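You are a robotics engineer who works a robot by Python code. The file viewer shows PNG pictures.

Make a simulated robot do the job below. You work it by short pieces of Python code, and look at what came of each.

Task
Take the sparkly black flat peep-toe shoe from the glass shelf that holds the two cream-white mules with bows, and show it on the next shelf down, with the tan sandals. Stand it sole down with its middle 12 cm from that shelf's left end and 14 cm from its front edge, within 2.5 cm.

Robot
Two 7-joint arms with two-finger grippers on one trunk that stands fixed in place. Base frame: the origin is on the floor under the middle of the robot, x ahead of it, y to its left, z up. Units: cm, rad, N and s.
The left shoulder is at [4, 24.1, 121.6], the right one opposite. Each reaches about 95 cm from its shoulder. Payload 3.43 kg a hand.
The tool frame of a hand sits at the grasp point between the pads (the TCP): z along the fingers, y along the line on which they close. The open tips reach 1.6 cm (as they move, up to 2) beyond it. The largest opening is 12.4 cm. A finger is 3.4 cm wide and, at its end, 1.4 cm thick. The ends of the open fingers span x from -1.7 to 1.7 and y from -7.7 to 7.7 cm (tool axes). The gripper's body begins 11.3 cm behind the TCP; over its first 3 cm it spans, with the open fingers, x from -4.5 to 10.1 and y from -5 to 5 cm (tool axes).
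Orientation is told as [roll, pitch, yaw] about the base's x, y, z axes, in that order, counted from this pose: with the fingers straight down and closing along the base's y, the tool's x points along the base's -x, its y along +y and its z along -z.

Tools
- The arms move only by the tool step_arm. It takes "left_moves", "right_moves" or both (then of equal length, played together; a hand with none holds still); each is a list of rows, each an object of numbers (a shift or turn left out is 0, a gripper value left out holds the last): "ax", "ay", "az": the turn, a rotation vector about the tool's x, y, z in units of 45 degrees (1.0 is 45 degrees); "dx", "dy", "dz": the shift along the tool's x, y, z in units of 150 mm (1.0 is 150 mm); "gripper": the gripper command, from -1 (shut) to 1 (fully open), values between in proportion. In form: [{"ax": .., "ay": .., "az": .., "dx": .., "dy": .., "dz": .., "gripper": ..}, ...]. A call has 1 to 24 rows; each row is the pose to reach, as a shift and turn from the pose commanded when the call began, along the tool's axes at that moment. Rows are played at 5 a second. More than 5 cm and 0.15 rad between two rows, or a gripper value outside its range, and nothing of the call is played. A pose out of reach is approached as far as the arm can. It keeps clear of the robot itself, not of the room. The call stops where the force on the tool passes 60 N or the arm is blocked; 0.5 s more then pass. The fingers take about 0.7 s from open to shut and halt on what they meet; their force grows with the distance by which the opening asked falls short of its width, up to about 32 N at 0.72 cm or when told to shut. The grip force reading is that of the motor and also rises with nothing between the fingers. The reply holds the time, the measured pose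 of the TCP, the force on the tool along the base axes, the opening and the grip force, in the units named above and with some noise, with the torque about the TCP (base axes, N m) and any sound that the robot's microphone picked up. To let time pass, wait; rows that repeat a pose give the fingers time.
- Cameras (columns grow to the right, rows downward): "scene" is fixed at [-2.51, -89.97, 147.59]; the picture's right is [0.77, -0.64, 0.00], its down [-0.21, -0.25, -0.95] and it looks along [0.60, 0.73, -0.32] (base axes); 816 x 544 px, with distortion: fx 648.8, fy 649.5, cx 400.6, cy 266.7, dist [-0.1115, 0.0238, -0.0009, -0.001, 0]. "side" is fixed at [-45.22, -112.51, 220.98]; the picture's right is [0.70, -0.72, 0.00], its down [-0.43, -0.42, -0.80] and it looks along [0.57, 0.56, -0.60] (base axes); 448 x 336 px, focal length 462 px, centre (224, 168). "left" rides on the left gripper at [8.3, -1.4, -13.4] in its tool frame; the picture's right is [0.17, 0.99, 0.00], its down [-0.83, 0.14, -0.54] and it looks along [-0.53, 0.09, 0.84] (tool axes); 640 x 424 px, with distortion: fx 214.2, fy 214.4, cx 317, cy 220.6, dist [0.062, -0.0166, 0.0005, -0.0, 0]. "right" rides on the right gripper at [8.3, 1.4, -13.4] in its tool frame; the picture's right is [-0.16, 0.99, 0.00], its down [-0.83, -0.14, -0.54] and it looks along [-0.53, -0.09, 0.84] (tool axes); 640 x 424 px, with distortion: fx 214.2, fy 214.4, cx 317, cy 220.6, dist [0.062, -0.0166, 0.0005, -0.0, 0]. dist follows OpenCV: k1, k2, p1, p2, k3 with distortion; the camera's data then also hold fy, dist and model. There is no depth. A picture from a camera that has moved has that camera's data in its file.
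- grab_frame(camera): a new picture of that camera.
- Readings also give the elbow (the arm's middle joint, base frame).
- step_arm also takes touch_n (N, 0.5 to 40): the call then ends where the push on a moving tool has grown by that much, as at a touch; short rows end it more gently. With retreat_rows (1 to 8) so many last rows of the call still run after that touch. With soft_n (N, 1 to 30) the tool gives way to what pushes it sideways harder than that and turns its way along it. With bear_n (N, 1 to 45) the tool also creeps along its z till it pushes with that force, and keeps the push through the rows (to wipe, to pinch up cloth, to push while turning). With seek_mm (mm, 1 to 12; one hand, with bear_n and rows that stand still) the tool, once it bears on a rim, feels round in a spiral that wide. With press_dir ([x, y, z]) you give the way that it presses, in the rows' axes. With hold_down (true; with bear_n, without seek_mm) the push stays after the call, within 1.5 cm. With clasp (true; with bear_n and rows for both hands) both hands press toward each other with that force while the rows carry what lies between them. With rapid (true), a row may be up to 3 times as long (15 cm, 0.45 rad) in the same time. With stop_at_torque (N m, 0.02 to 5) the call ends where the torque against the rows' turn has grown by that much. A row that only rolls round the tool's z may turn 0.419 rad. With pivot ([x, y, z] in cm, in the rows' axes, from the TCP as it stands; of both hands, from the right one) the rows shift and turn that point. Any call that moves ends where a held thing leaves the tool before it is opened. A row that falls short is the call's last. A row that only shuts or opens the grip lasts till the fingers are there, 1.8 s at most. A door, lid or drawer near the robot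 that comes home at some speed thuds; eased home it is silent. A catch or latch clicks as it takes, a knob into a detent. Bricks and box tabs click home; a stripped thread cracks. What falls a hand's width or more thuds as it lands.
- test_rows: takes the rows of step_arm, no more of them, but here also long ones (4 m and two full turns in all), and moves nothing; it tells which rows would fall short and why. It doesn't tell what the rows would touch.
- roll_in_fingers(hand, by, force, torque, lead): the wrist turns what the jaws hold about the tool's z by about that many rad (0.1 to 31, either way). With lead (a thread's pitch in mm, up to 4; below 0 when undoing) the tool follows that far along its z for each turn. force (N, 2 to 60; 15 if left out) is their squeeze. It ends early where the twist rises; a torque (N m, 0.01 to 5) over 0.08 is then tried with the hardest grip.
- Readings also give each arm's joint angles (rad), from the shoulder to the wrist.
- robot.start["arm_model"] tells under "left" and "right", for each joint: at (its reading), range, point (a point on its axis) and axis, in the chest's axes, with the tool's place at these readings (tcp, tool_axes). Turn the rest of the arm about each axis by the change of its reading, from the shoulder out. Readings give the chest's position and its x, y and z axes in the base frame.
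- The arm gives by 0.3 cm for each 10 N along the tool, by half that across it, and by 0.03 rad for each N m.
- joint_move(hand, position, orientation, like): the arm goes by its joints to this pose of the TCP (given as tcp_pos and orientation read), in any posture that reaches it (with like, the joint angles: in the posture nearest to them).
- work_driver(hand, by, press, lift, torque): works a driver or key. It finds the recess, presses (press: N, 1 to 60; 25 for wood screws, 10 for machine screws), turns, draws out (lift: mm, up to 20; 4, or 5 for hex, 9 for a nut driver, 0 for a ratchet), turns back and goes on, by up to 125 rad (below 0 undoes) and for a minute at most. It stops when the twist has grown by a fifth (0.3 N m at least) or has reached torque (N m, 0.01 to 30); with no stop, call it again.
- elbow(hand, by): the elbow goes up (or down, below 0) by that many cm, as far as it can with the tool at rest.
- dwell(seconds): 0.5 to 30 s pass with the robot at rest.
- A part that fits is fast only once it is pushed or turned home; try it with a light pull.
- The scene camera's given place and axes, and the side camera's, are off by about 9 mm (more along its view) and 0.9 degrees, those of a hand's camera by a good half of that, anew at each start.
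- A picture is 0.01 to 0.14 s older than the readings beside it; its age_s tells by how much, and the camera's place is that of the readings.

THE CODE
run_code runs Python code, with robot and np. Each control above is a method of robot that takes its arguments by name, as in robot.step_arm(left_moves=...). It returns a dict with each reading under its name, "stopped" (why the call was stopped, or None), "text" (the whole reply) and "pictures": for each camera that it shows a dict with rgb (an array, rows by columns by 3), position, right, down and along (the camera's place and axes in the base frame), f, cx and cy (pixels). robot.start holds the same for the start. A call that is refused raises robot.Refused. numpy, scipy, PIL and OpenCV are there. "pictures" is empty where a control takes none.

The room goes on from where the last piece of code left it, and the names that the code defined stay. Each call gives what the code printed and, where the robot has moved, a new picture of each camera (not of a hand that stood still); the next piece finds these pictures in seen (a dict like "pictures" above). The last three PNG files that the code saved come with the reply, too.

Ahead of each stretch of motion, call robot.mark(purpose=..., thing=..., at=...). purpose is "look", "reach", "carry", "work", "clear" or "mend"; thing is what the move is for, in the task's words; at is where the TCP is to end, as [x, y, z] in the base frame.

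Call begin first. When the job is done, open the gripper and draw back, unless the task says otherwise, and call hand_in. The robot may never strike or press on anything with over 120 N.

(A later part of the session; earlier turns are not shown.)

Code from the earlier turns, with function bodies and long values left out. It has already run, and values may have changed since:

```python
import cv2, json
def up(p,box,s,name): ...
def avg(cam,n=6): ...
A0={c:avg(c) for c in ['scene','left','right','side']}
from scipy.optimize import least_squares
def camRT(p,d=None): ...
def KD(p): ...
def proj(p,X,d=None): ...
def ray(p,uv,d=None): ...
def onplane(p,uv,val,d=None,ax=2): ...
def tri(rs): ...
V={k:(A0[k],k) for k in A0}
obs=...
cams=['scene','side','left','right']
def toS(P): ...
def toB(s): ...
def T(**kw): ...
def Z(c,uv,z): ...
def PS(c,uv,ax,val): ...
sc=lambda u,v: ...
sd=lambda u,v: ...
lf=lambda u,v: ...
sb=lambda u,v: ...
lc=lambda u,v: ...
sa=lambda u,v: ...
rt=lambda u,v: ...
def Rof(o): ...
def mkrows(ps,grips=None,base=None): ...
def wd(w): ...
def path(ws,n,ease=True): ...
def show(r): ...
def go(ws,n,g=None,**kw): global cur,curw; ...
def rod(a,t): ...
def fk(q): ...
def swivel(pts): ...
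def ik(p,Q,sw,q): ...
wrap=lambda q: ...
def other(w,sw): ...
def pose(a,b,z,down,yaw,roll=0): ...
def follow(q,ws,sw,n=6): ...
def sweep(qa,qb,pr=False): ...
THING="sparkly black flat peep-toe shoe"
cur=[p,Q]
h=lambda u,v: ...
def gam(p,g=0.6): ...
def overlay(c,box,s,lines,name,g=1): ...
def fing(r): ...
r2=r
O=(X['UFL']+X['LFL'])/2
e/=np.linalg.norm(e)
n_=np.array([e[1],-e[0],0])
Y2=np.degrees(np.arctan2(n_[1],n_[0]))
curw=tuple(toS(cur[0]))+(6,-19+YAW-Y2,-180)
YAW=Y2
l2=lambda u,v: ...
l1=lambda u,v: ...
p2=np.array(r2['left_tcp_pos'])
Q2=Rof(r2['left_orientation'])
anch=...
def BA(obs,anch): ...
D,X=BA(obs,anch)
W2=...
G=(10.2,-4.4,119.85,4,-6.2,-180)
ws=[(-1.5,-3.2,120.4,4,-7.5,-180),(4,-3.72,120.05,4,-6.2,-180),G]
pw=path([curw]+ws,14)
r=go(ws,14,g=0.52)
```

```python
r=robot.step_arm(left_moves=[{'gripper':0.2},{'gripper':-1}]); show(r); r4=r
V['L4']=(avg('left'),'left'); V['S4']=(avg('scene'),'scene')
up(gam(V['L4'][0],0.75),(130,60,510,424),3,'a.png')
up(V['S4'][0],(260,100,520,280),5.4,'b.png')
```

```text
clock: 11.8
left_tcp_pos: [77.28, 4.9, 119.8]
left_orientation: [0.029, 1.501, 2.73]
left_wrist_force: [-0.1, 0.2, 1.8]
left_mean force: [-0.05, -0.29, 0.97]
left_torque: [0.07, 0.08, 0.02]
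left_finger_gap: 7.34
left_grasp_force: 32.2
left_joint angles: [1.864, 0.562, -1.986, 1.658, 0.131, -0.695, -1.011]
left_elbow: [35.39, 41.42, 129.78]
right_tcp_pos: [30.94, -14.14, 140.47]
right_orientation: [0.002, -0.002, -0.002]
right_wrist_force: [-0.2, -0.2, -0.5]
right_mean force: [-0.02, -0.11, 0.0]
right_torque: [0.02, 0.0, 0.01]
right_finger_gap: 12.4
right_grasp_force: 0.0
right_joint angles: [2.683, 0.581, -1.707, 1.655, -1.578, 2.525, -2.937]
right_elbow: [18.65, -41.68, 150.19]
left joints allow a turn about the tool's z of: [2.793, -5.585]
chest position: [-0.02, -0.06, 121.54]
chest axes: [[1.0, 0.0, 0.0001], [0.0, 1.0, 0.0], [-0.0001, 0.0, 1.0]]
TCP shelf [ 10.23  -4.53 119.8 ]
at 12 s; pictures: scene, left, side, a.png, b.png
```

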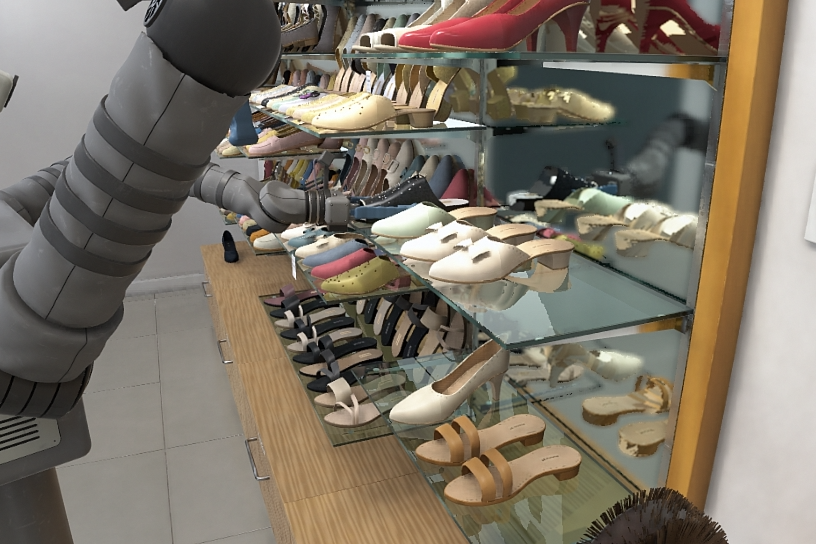

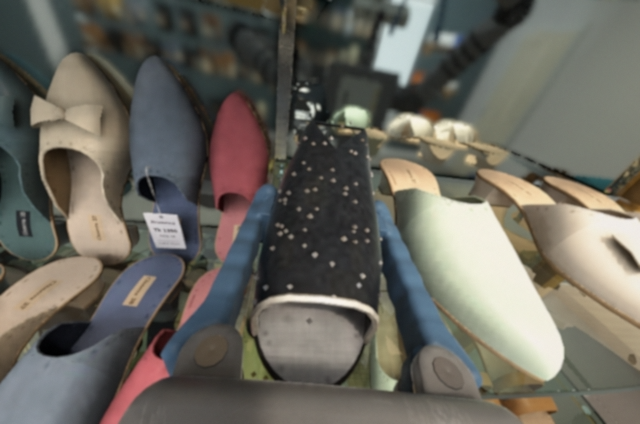

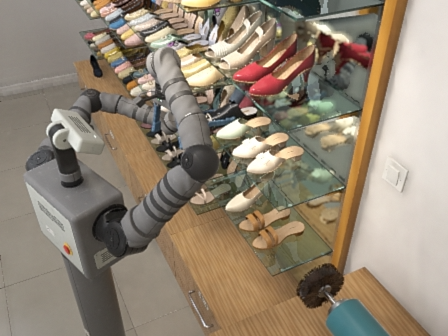

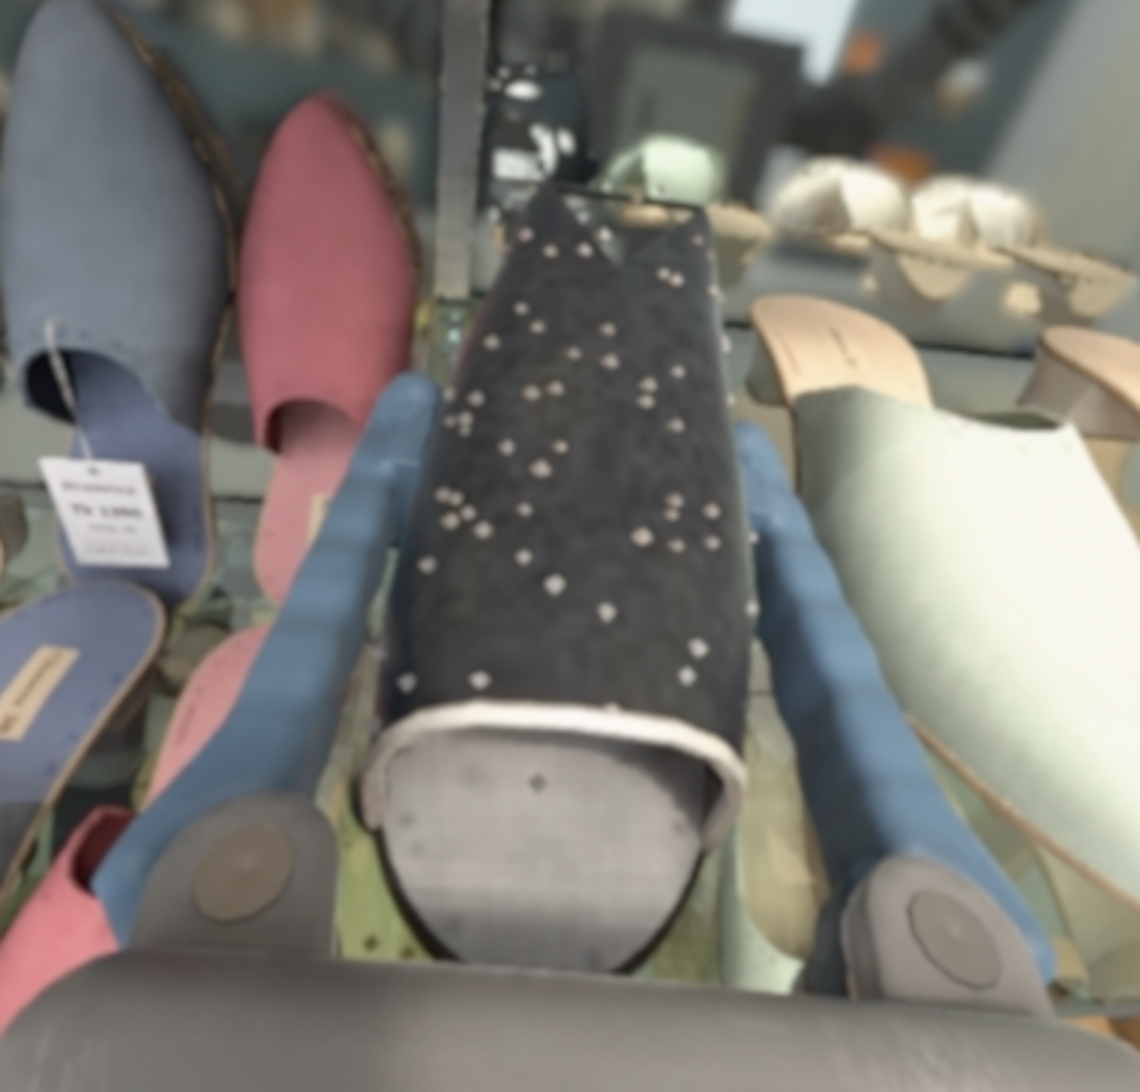

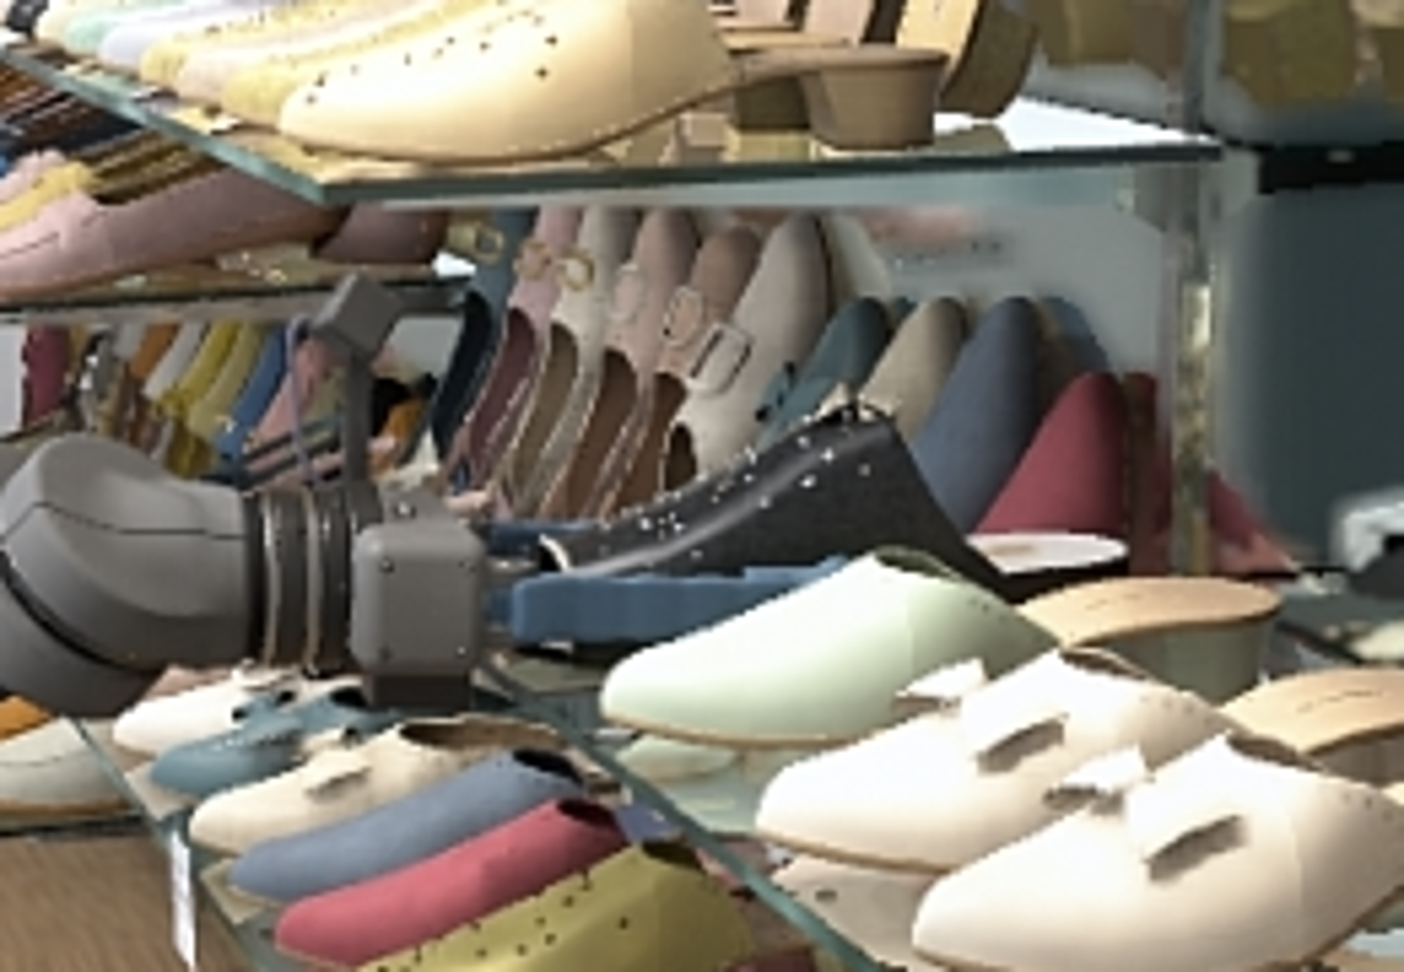

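```python
robot.mark(purpose="carry",thing=THING,at=toB([9.6,-12,86.8]).round(1).tolist())
ws=[(9.5,-4.3,121.0,1.5,-6.2,-180),(6,-3.95,121.5,1,-6.2,-180),(-4,-2.9,121.7,1,-7,-180)]
pw=path([curw]+ws,10)
for w in pw:
    p,Q=pose(*w); print(w.round(1),'cam top',toS(p+Q@np.array([10.1,-1.4,-14.3])).round(1))
r=go(ws,10); r5=r
V['L5']=(avg('left'),'left'); V['S5']=(avg('scene'),'scene'); V['D5']=(avg('side'),'side')
up(gam(V['L5'][0],0.75),(130,60,510,424),3,'a.png')
up(V['S5'][0],(260,100,520,280),5.4,'b.png')
V['R5']=(avg('right'),'right'); up(V['R5'][0],(300,170,520,390),5,'c.png')
```

```text
[  10.    -4.4  120.4    2.9   -6.2 -180. ] cam top [ -3.5  -1.5 131.2]
[   9.4   -4.3  121.     1.5   -6.2 -180. ] cam top [ -4.4  -1.4 131.5]
[   7.7   -4.1  121.4    1.1   -6.2 -180. ] cam top [ -6.2  -1.2 131.7]
[   5.6   -3.9  121.5    1.    -6.2 -180. ] cam top [ -8.3  -1.  131.9]
[   3.7   -3.7  121.6    1.    -6.3 -180. ] cam top [-10.2  -0.8 131.9]
[   1.8   -3.5  121.6    1.    -6.4 -180. ] cam top [-12.1  -0.6 132. ]
[  -0.1   -3.3  121.7    1.    -6.5 -180. ] cam top [-14.   -0.3 132. ]
[  -2.1   -3.1  121.7    1.    -6.7 -180. ] cam top [-15.9  -0.1 132. ]
[  -3.4   -3.   121.7    1.    -6.9 -180. ] cam top [-17.2   0.1 132. ]
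[  -4.    -2.9  121.7    1.    -7.  -180. ] cam top [-17.8   0.2 132. ]
clock: 14.4
left_tcp_pos: [64.44, 10.98, 121.71]
left_orientation: [0.085, 1.55, 2.781]
left_wrist_force: [0.1, -0.7, -2.7]
left_torque: [0.05, -0.03, -0.03]
left_finger_gap: 7.34
left_grasp_force: 31.8
left_joint angles: [1.939, 0.895, -1.99, 2.166, 0.157, -0.913, -1.023]
left_elbow: [27.86, 50.77, 129.59]
right_tcp_pos: [30.96, -14.14, 140.46]
right_orientation: [0.002, -0.002, -0.002]
right_wrist_force: [-0.2, -0.1, -0.8]
right_torque: [-0.01, 0.0, -0.01]
right_finger_gap: 12.4
right_grasp_force: 0.1
right_joint angles: [2.683, 0.581, -1.707, 1.655, -1.578, 2.525, -2.937]
right_elbow: [18.65, -41.68, 150.19]
left joints allow a turn about the tool's z of: [2.618, -5.934]
chest position: [0.0, -0.06, 121.54]
chest axes: [[1.0, 0.0, -0.0001], [0.0, 1.0, 0.0], [0.0001, 0.0, 1.0]]
TCP shelf [ -3.89  -2.92 121.71]
at 14 s; pictures: scene, left, side, a.png, b.png, c.png
```

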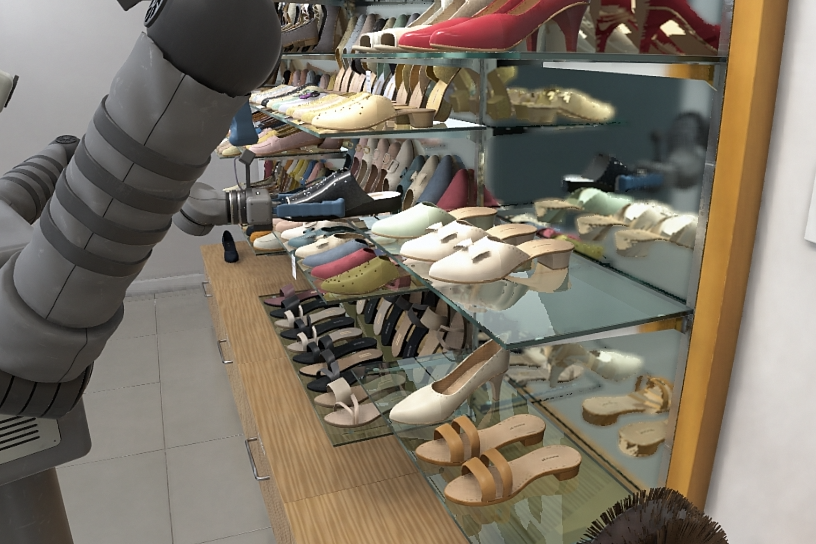

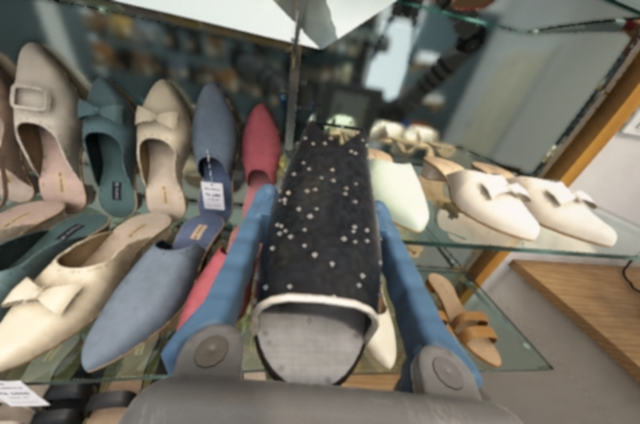

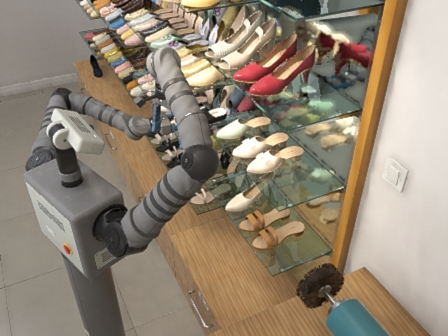

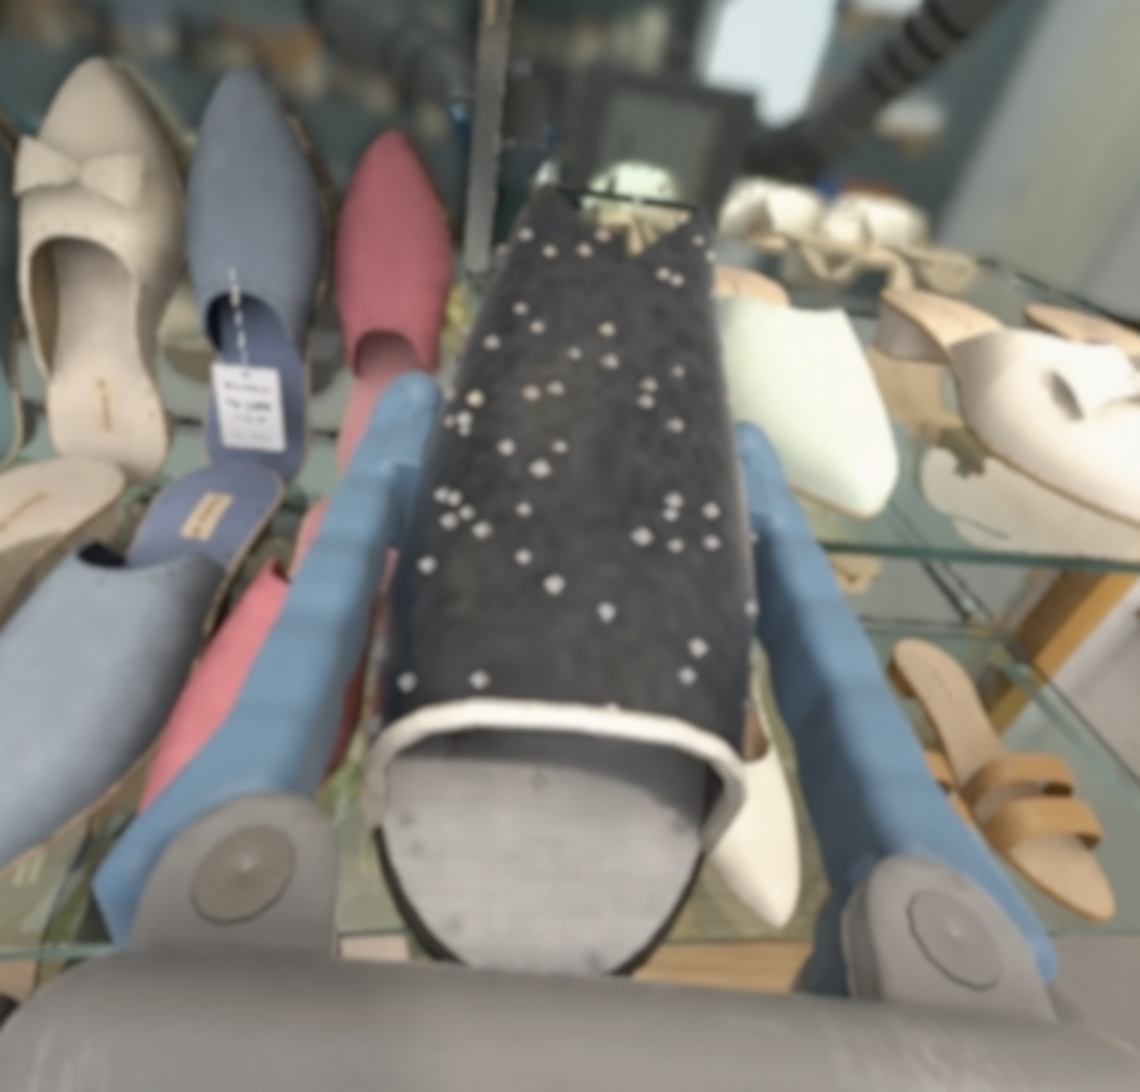

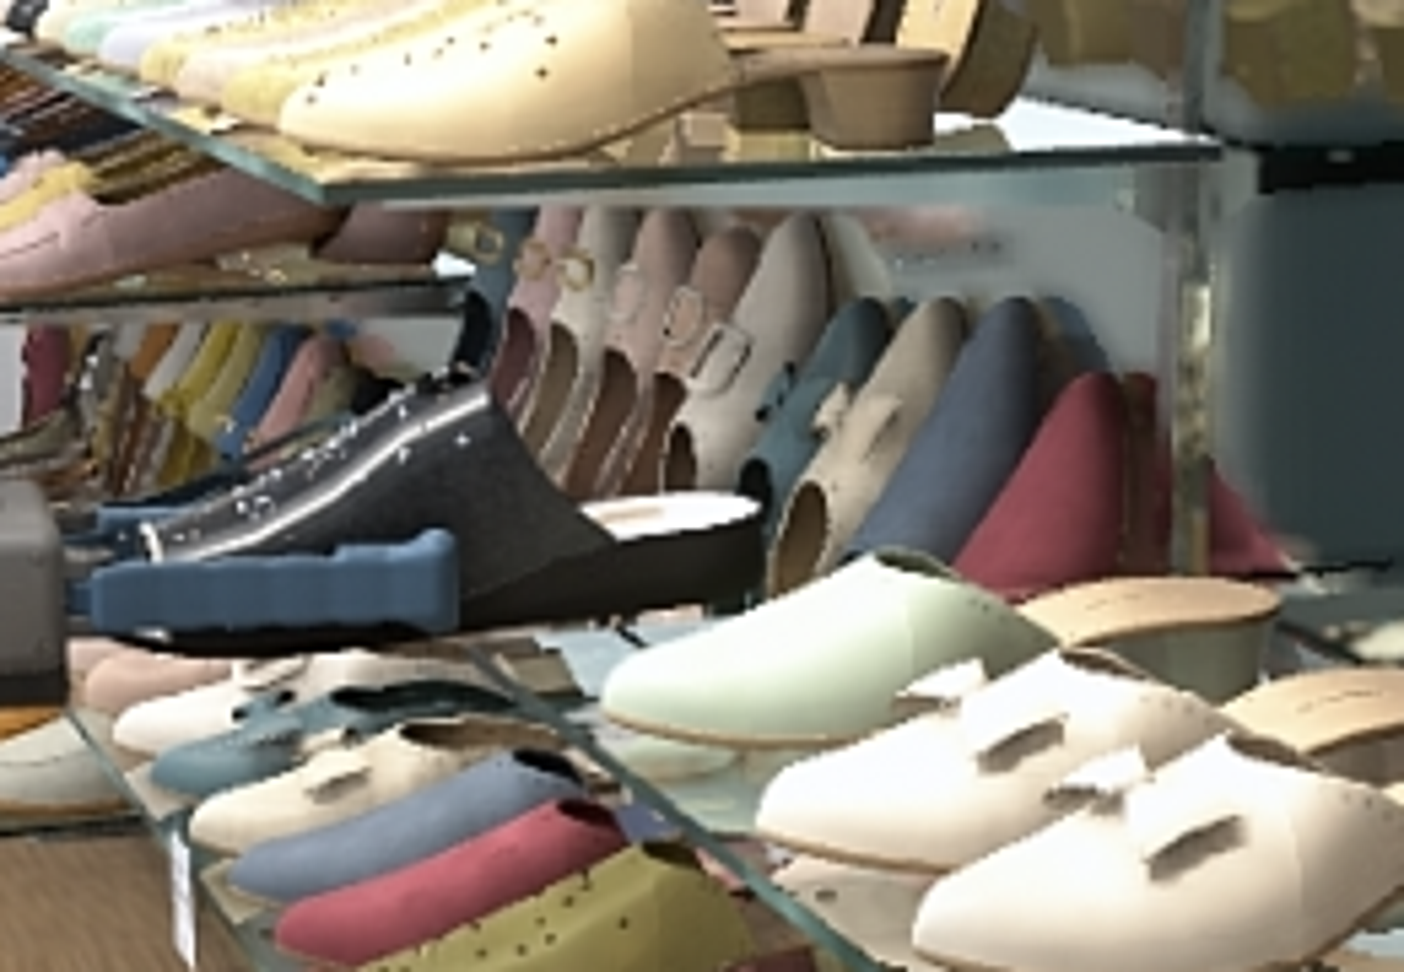

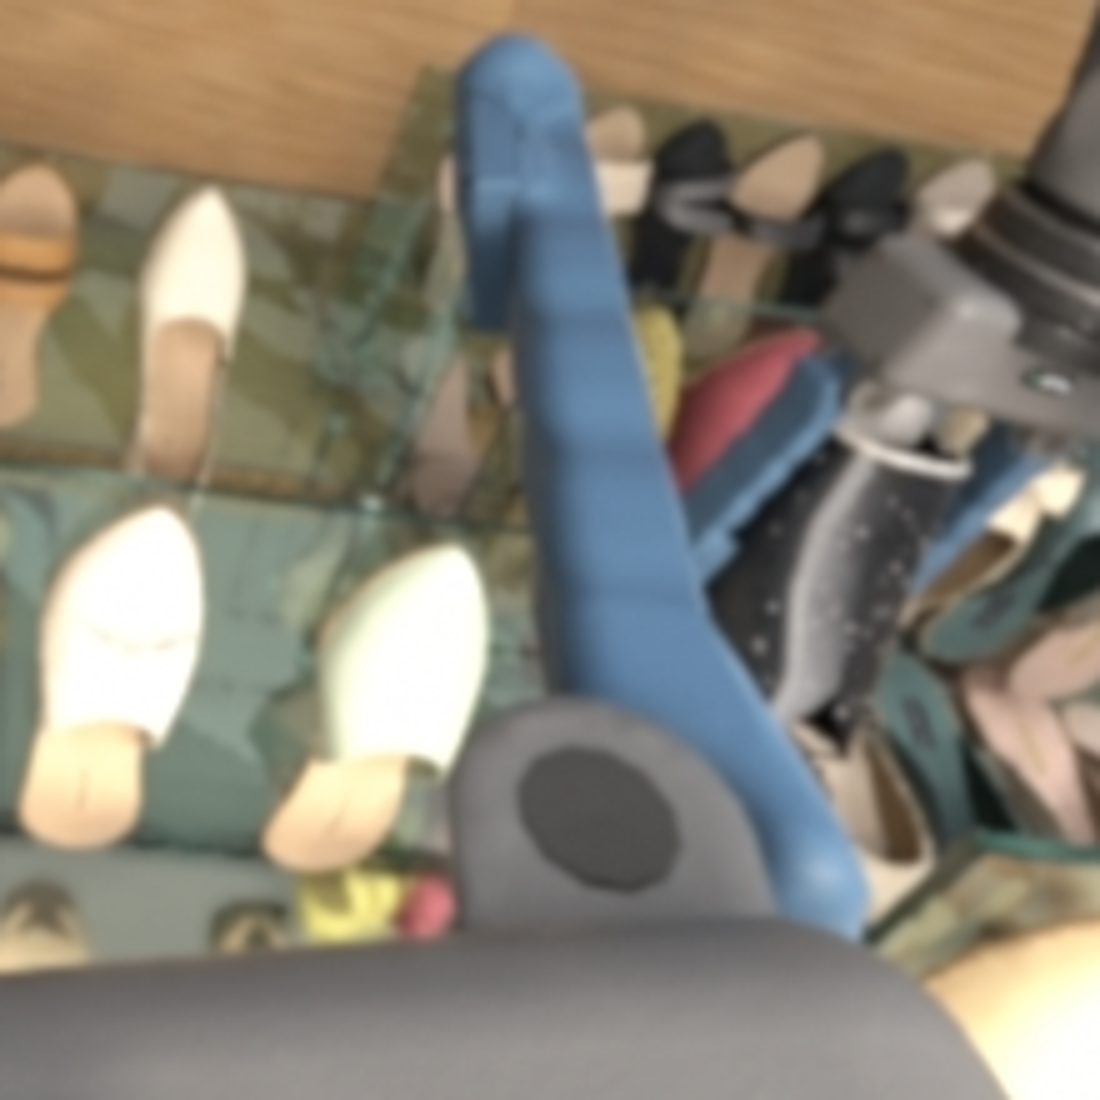

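```python
def boxpts(x,y,z,s=1.0):
    g=np.meshgrid(*[np.linspace(a,b,max(2,int((b-a)/s)+1)) for a,b in (x,y,z)]); return np.stack([k.ravel() for k in g],1)
HAND=np.vstack([boxpts((-1.7,1.7),(-5.3,5.3),(-11,2)),boxpts((-4.5,3),(-5,5),(-17,-11.3)),boxpts((3,10.1),(-3,0.3),(-16.5,-13)),boxpts((-7,5),(-6,6),(-31,-19))])
SHOE=np.vstack([boxpts((-3,2),(-3.7,3.7),(-7.5,2)),boxpts((-2.6,6.5),(-3.7,3.7),(2,9)),boxpts((-2.1,2),(-2.9,3.5),(9,15)),boxpts((-1.7,2),(-1.5,2.3),(15,16.5))])
OB={'upper':((0,28),(-62.3,0),(116.3,117.1)),'ubr':((2,28),(-3,-1),(113.5,116.3)),'lower':((0,28),(-62.3,0),(83.2,84)),'green':((2.5,24),(-19,-11.2),(117,123)),'gtoe':((0,2.5),(-17.5,-12.8),(117,120.5)),
'Nup':((-6,30),(-4.9,80),(133.3,141)),'Nmid':((-6,30),(-4.6,80),(99.5,102.3)),'Nshoes':((-6,30),(-4,80),(102,108.5)),'Nlow':((-6,30),(-4.6,80),(67,77)),'pump':((0,22),(-27,-19.3),(84,98))}
def clear(w,pts):
    p,Q=pose(*w); s=toS(p+pts@Q.T); out={}
    for k,b in OB.items():
        b=np.array(b); out[k]=np.linalg.norm(np.maximum(0,np.maximum(b[:,0]-s,s-b[:,1])),axis=1).min()
    return sorted([(round(float(v),1),k) for k,v in out.items()])[:3]
ws=[(-12,-2.3,121.7,1,-13,-180),(-18,-2.6,120.6,1,-22,-180),(-18.9,-4.2,112,1,-23,-180),(-18.5,-8,104,1,-16,-180),(-16,-11,96,1,-6,-180),(-9,-11.9,90.7,2,0,-180),(3,-11.9,89,3,1,-180),(9.5,-11.9,88.3,3.7,1,-180)]
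pw=path([curw]+ws,24)
for w in pw: print(w.round(1),round(wd(w),1),clear(w,np.vstack([HAND,SHOE])))
print(np.linalg.norm(np.diff(pw[:,:3],axis=0),axis=1).round(1))
print(robot.test_rows(left_moves=mkrows([pose(*w) for w in pw]))['text'])
rc=lambda u,v:(300+u/5,170+v/5)
print('pump left',Z('R5',rc(246,270),86),Z('R5',rc(232,350),88),T(scene=sb(1190,603),L1=h(753,340),L2=h(732,449)))
```

```text
[  -5.1   -2.8  121.7    1.    -7.5 -180. ] 37.4 [(1.8, 'upper'), (2.6, 'ubr'), (3.0, 'green')]
[  -7.2   -2.5  121.7    1.    -8.8 -180. ] 35.7 [(1.8, 'upper'), (2.6, 'ubr'), (2.9, 'green')]
[ -10.3   -2.3  121.7    1.   -11.3 -180. ] 33.5 [(2.0, 'upper'), (2.5, 'green'), (3.0, 'ubr')]
[ -13.2   -2.3  121.7    1.   -14.5 -180. ] 31.6 [(2.2, 'upper'), (2.5, 'green'), (3.0, 'ubr')]
[ -16.4   -2.4  121.2    1.   -19.4 -180. ] 30.2 [(2.2, 'upper'), (3.2, 'gtoe'), (4.2, 'green')]
[ -18.1   -2.6  120.5    1.   -22.1 -180. ] 29.7 [(2.6, 'upper'), (4.1, 'gtoe'), (5.8, 'green')]
[ -18.6   -3.1  117.8    1.   -22.6 -180. ] 29.4 [(2.8, 'upper'), (4.4, 'gtoe'), (6.1, 'green')]
[ -18.9   -3.8  113.9    1.   -23.  -180. ] 29.6 [(3.1, 'upper'), (3.6, 'Nshoes'), (4.6, 'gtoe')]
[ -18.9   -4.6  110.7    1.   -22.7 -180. ] 30.0 [(2.7, 'Nshoes'), (5.0, 'upper'), (6.1, 'gtoe')]
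[ -18.8   -6.   107.9    1.   -20.5 -180. ] 29.9 [(3.5, 'Nshoes'), (4.3, 'Nmid'), (7.3, 'upper')]
[ -18.6   -7.5  105.2    1.   -17.3 -180. ] 30.0 [(3.6, 'Nmid'), (3.9, 'Nshoes'), (7.9, 'pump')]
[ -18.3   -8.6  102.5    1.   -14.3 -180. ] 30.8 [(3.8, 'Nmid'), (4.2, 'Nshoes'), (5.8, 'pump')]
[ -17.6   -9.8   99.7    1.   -10.8 -180. ] 32.3 [(3.8, 'Nmid'), (4.3, 'Nshoes'), (4.6, 'pump')]
[ -16.6  -10.7   97.2    1.    -7.5 -180. ] 34.3 [(3.8, 'Nmid'), (3.9, 'pump'), (4.3, 'Nshoes')]
[ -15.3  -11.2   94.9    1.1   -4.7 -180. ] 36.7 [(3.4, 'pump'), (3.7, 'Nmid'), (4.4, 'Nshoes')]
[ -12.9  -11.6   92.7    1.4   -2.1 -180. ] 39.8 [(3.6, 'Nmid'), (3.6, 'pump'), (5.1, 'Nshoes')]
[ -10.   -11.9   91.     1.9   -0.3 -180. ] 42.9 [(3.8, 'pump'), (4.2, 'Nmid'), (4.3, 'lower')]
[  -7.1  -11.9   90.3    2.2    0.3 -180. ] 45.5 [(3.3, 'lower'), (3.7, 'pump'), (4.6, 'Nmid')]
[  -3.8  -11.9   89.8    2.5    0.7 -180. ] 48.2 [(2.7, 'pump'), (2.8, 'lower'), (4.9, 'Nmid')]
[  -0.4  -11.9   89.4    2.7    0.9 -180. ] 51.0 [(2.1, 'pump'), (2.3, 'lower'), (5.2, 'Nmid')]
[   2.9  -11.9   89.     3.     1.  -180. ] 53.9 [(1.9, 'lower'), (2.0, 'pump'), (5.4, 'Nmid')]
[   6.2  -11.9   88.6    3.3    1.  -180. ] 56.7 [(1.5, 'lower'), (2.0, 'pump'), (4.5, 'Nmid')]
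[   8.4  -11.9   88.4    3.6    1.  -180. ] 58.6 [(1.3, 'lower'), (2.0, 'pump'), (4.5, 'Nmid')]
[   9.5  -11.9   88.3    3.7    1.  -180. ] 59.6 [(1.1, 'lower'), (1.9, 'pump'), (4.5, 'Nmid')]
[2.2 3.1 3.  3.2 1.8 2.7 4.  3.4 3.1 3.1 3.  3.  2.9 2.7 3.3 3.3 3.  3.3 3.4 3.4 3.3 2.2 1.1]
every row is in reach
pump left [  6.6 -19.3  86. ] [ 12.8 -19.1  88. ] (array([ 23.4, -23.1,  98.3]), {'scene': [0.6, -0.6], 'L1': [0.3, 0.8], 'L2': [0.9, 0.4]})
at 14 s; pictures: scene, side
```

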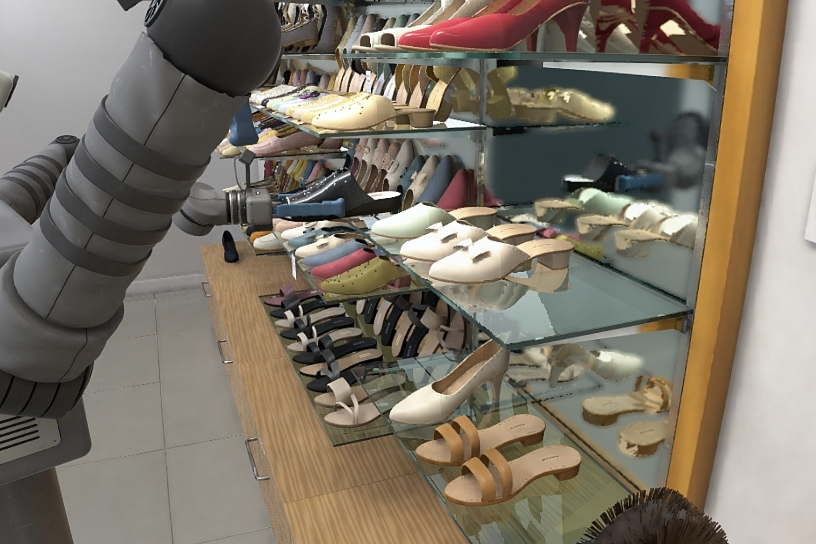

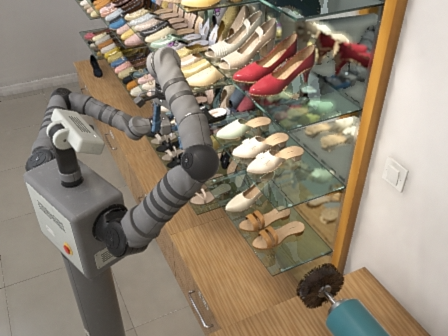

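```python
ws=[(-12,-2.3,121.8,1,-13,-180),(-18.1,-2.6,120.7,1,-22,-180),(-19,-4.3,112,1,-23,-180),(-18.5,-8,104,1,-16,-180),(-16,-11,96,1,-6,-180),(-12,-11.8,92.3,1.5,-1.5,-180)]
r=go(ws,22); r6=r
V['L6']=(avg('left'),'left'); V['S6']=(avg('scene'),'scene'); V['D6']=(avg('side'),'side'); V['R6']=(avg('right'),'right')
LS=[[toB([a,b,84]) for a,b in [(28,0),(14,0),(0,0),(0,-15),(0,-30),(0,-45),(0,-62.3),(28,-62.3)]],[toB([14,-12,84])]]
overlay('L6',(0,0,640,424),2.2,LS,'a.png',0.8)
overlay('S6',(200,250,560,480),4,LS+fing(r)[:2],'b.png')
up(V['R6'][0],(300,130,460,290),6,'c.png')
```

```text
clock: 19.4
left_tcp_pos: [54.03, 5.04, 92.23]
left_orientation: [0.088, 1.543, 2.874]
left_wrist_force: [-0.6, 0.3, -2.2]
left_torque: [-0.01, 0.01, -0.03]
left_finger_gap: 7.34
left_grasp_force: 31.9
left_joint angles: [1.045, 0.675, -1.911, 2.087, -0.365, -1.497, -0.806]
left_elbow: [30.0, 44.58, 105.35]
right_tcp_pos: [30.96, -14.14, 140.46]
right_orientation: [0.002, -0.002, 0.0]
right_wrist_force: [0.2, -0.4, 1.0]
right_torque: [0.0, -0.01, -0.01]
right_finger_gap: 12.4
right_grasp_force: 0.0
right_joint angles: [2.683, 0.581, -1.707, 1.655, -1.578, 2.525, -2.937]
right_elbow: [18.54, -41.55, 150.28]
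left joints allow a turn about the tool's z of: [2.793, -6.283]
chest position: [0.0, -0.06, 121.54]
chest axes: [[1.0, 0.0, -0.0001], [0.0, 1.0, 0.0], [0.0001, 0.0, 1.0]]
TCP shelf [-11.82 -11.91  92.23]
at 19 s; pictures: scene, left, side, a.png, b.png, c.png
```

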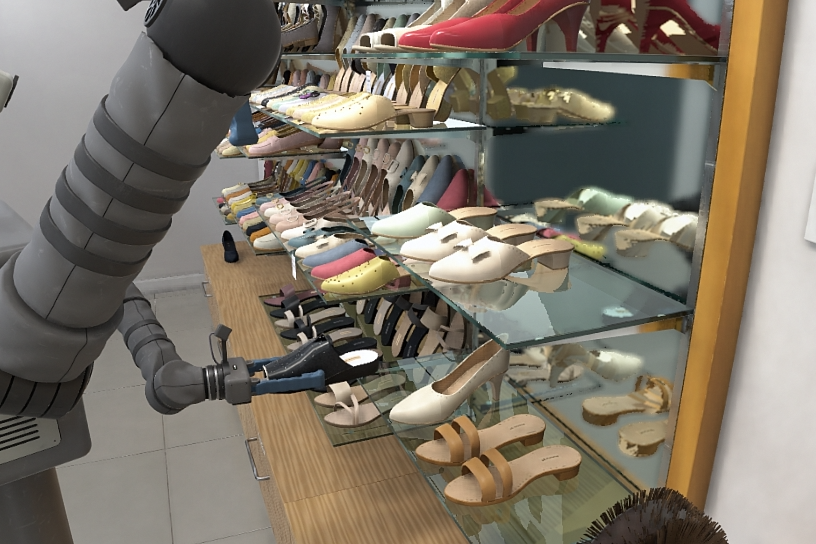

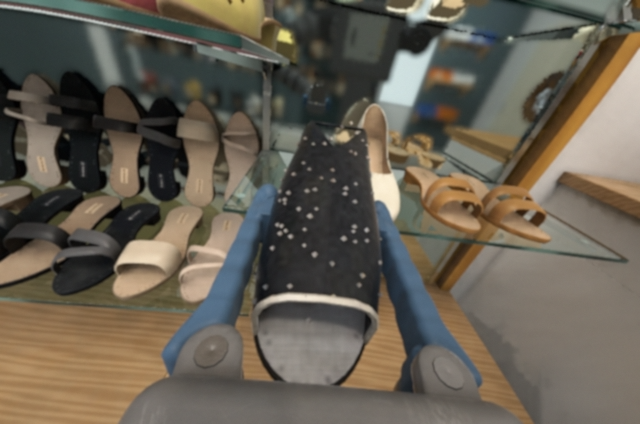

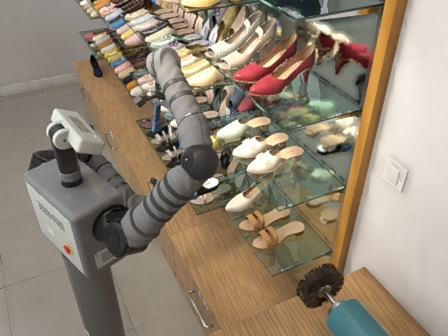

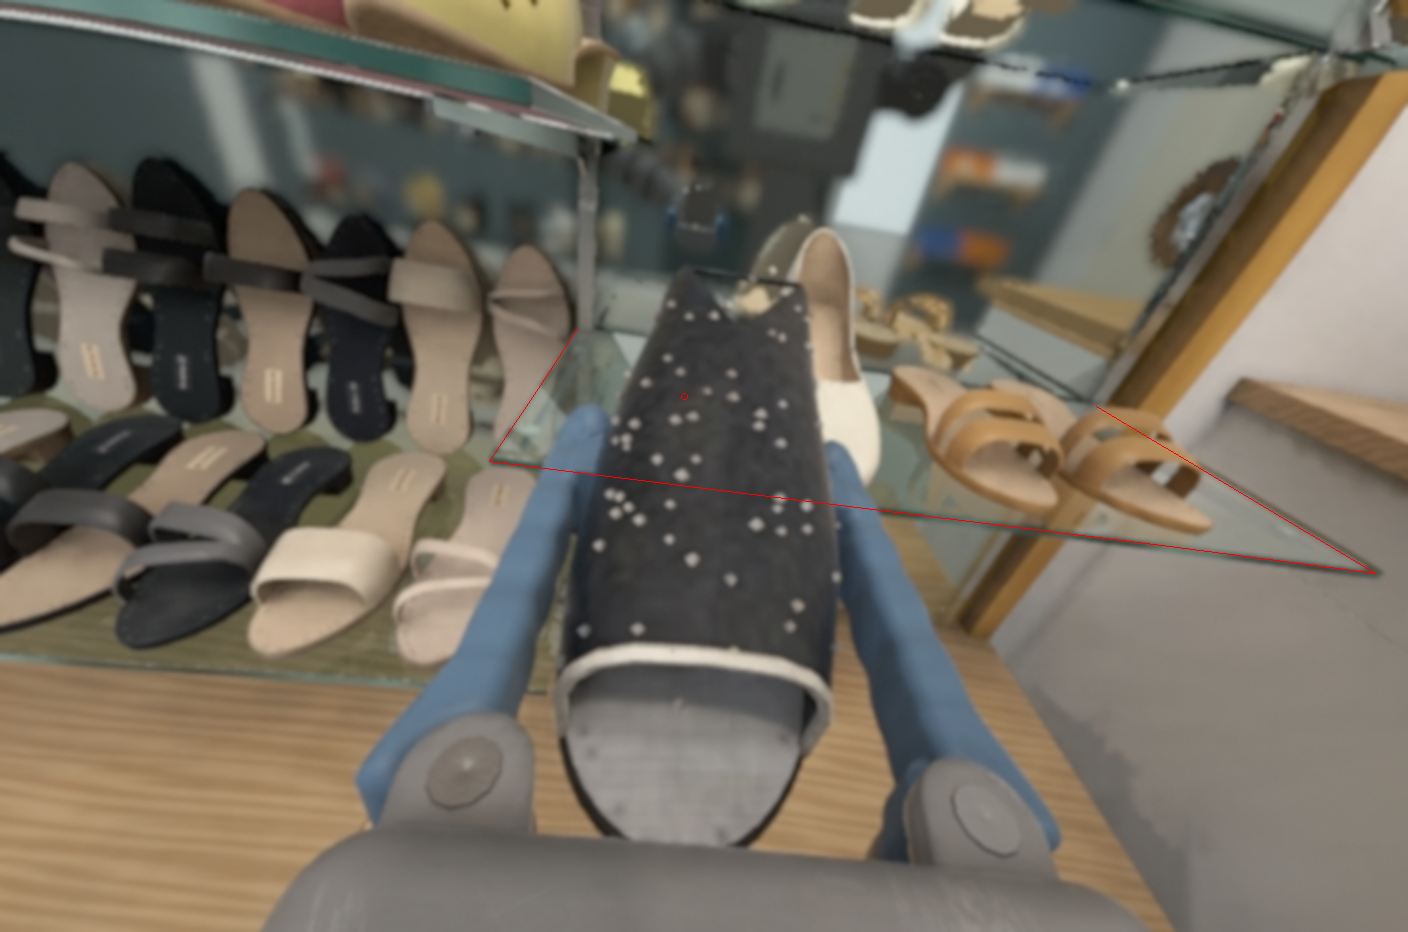

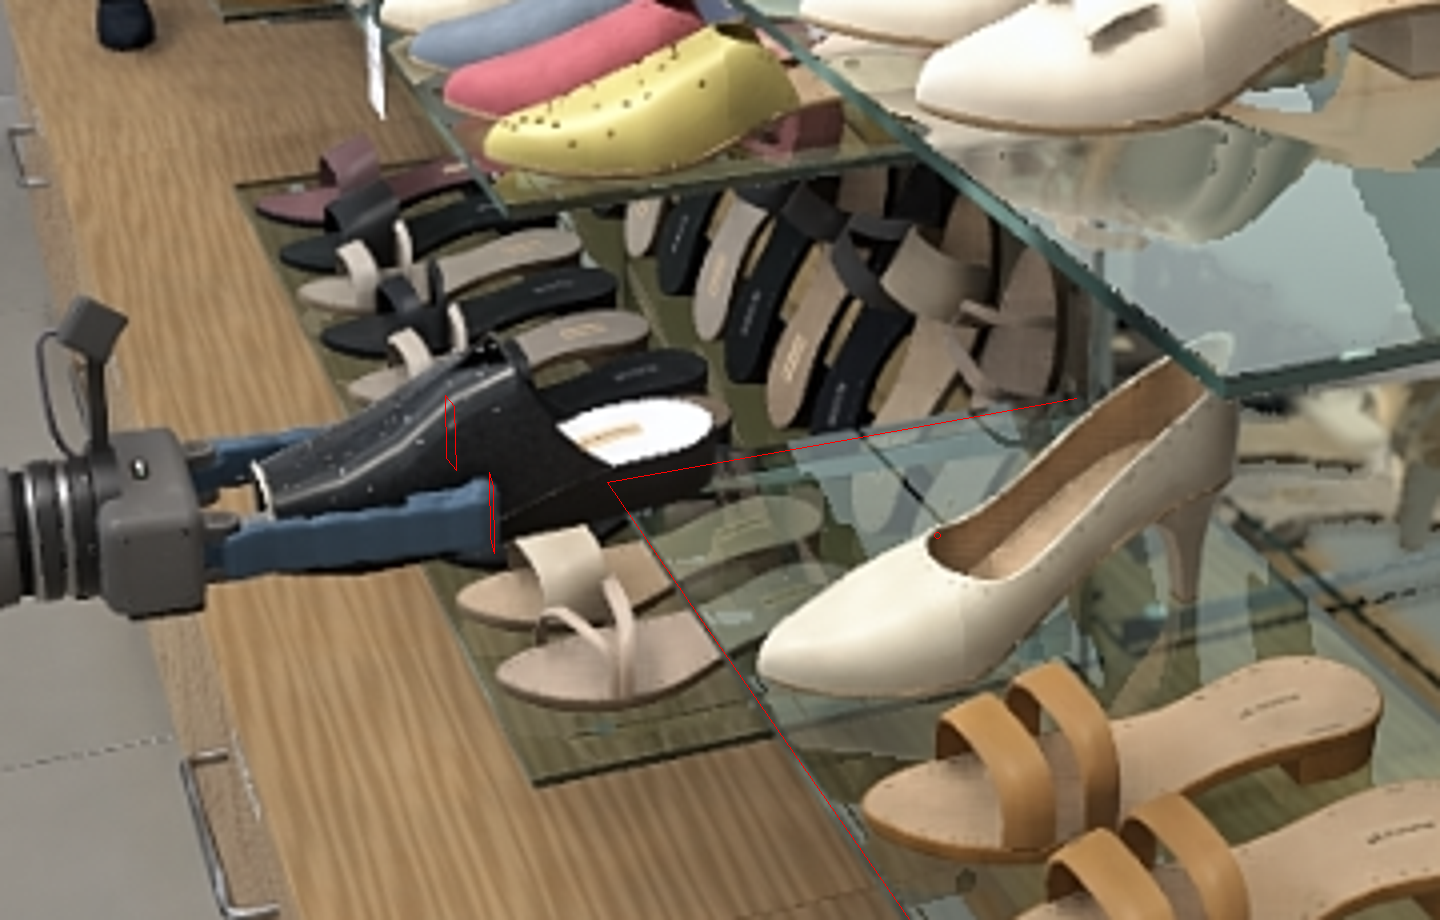

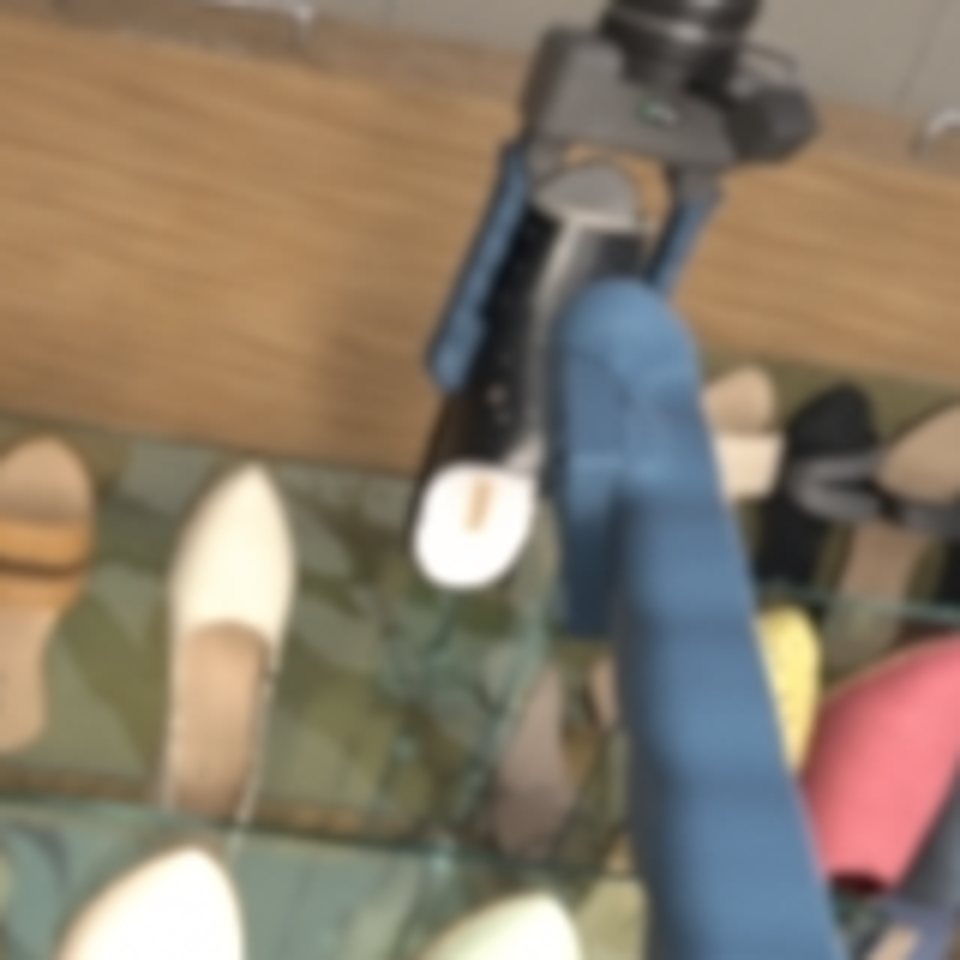

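```python
p6=np.array(r6['left_tcp_pos']); Q6=Rof(r6['left_orientation'])
heel=Z('R6',(300+458/6,130+590/6),93.4); toe=Z('R6',(300+598/6,130+162/6),90.7)
print(heel,toe,T(S6=(200+714/4,250+417/4),R6=(300+458/6,130+590/6)))
mid=(toB((heel+toe)/2)-p6)@Q6; print('middle in tool',mid.round(2),'shoe yaw',np.degrees(np.arctan2(*(heel-toe)[[1,0]])))
assert abs(mid[2]-4.4)<0.7 and abs(mid[1])<0.7
PL=(9.55,-11.85,86.75,4,1,-180)
robot.mark(purpose="carry",thing=THING,at=pose(*PL)[0].round(1).tolist())
r=go([(-5,-11.85,90.3,2.3,0.5,-180),(4,-11.85,89,3.2,1,-180),(9.55,-11.85,87.9,4,1,-180)],12)
if r['stopped'] is None and np.abs(np.array(r['left_wrist_force'])-[0,0,-2.3]).max()<3:
    r=go([(9.55,-11.85,86.3,4,1,-180)],8,touch_n=2.5)
r7=r
V['L7']=(avg('left'),'left'); V['S7']=(avg('scene'),'scene'); V['R7']=(avg('right'),'right')
overlay('S7',(260,280,560,480),4.6,LS,'b.png',0.8)
overlay('R7',(300,150,460,310),6,LS,'c.png')
```

```text
[  2.3 -11.8  93.4] [-21.6 -11.8  90.7] (array([  2.4, -11.6,  92.8]), {'S6': [1.0, -0.7], 'R6': [0.1, -0.7]})
middle in tool [-0.12 -0.17  2.17] shoe yaw 0.0
Traceback (most recent call last):
  File "code25", line 6, in <module>
    assert abs(mid[2]-4.4)<0.7 and abs(mid[1])<0.7
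           ^^^^^^^^^^^^^^^^^^^^^^^^^^^^^^^^^^^^^^^
AssertionError
at 19 s; pictures: none, as the robot has not moved
```

```python
ims=[gam(V[k][0],0.8)[160:250,320:510] for k in ('S2','S3','S4')]
up(np.vstack(ims),(0,0,190,270),4.5,'a.png')
print('heel before',Z('S2',(481.9,200),120.3),'after reach',Z('S3',(468.7,201.9),120.3),'gripped',Z('S4',(468.9,201.9),120.3))
d=np.abs(V['L6'][0]['rgb'][150:290,285:370].astype(float)-V['L4'][0]['rgb'][150:290,285:370]).mean(); 
print('slip px',cv2.phaseCorrelate(V['L6'][0]['rgb'][150:290,295:365].mean(2),V['L4'][0]['rgb'][150:290,295:365].mean(2)))
df=np.abs(V['S6'][0]['rgb'].astype(float)-A0['scene']['rgb']).max(2); up(np.clip(df*3,0,255).astype(np.uint8),(180,0,760,544),2,'b.png')
overlay('L6',(200,130,470,260),5,LS,'c.png',0.8)
```

```text
heel before [ 26.2  -6.9 120.3] after reach [ 22.9  -7.5 120.3] gripped [ 23.   -7.5 120.3]
slip px ((0.4030893740714774, 0.2793273789776407), 0.9286196435311039)
at 19 s; pictures: a.png, b.png, c.png
```

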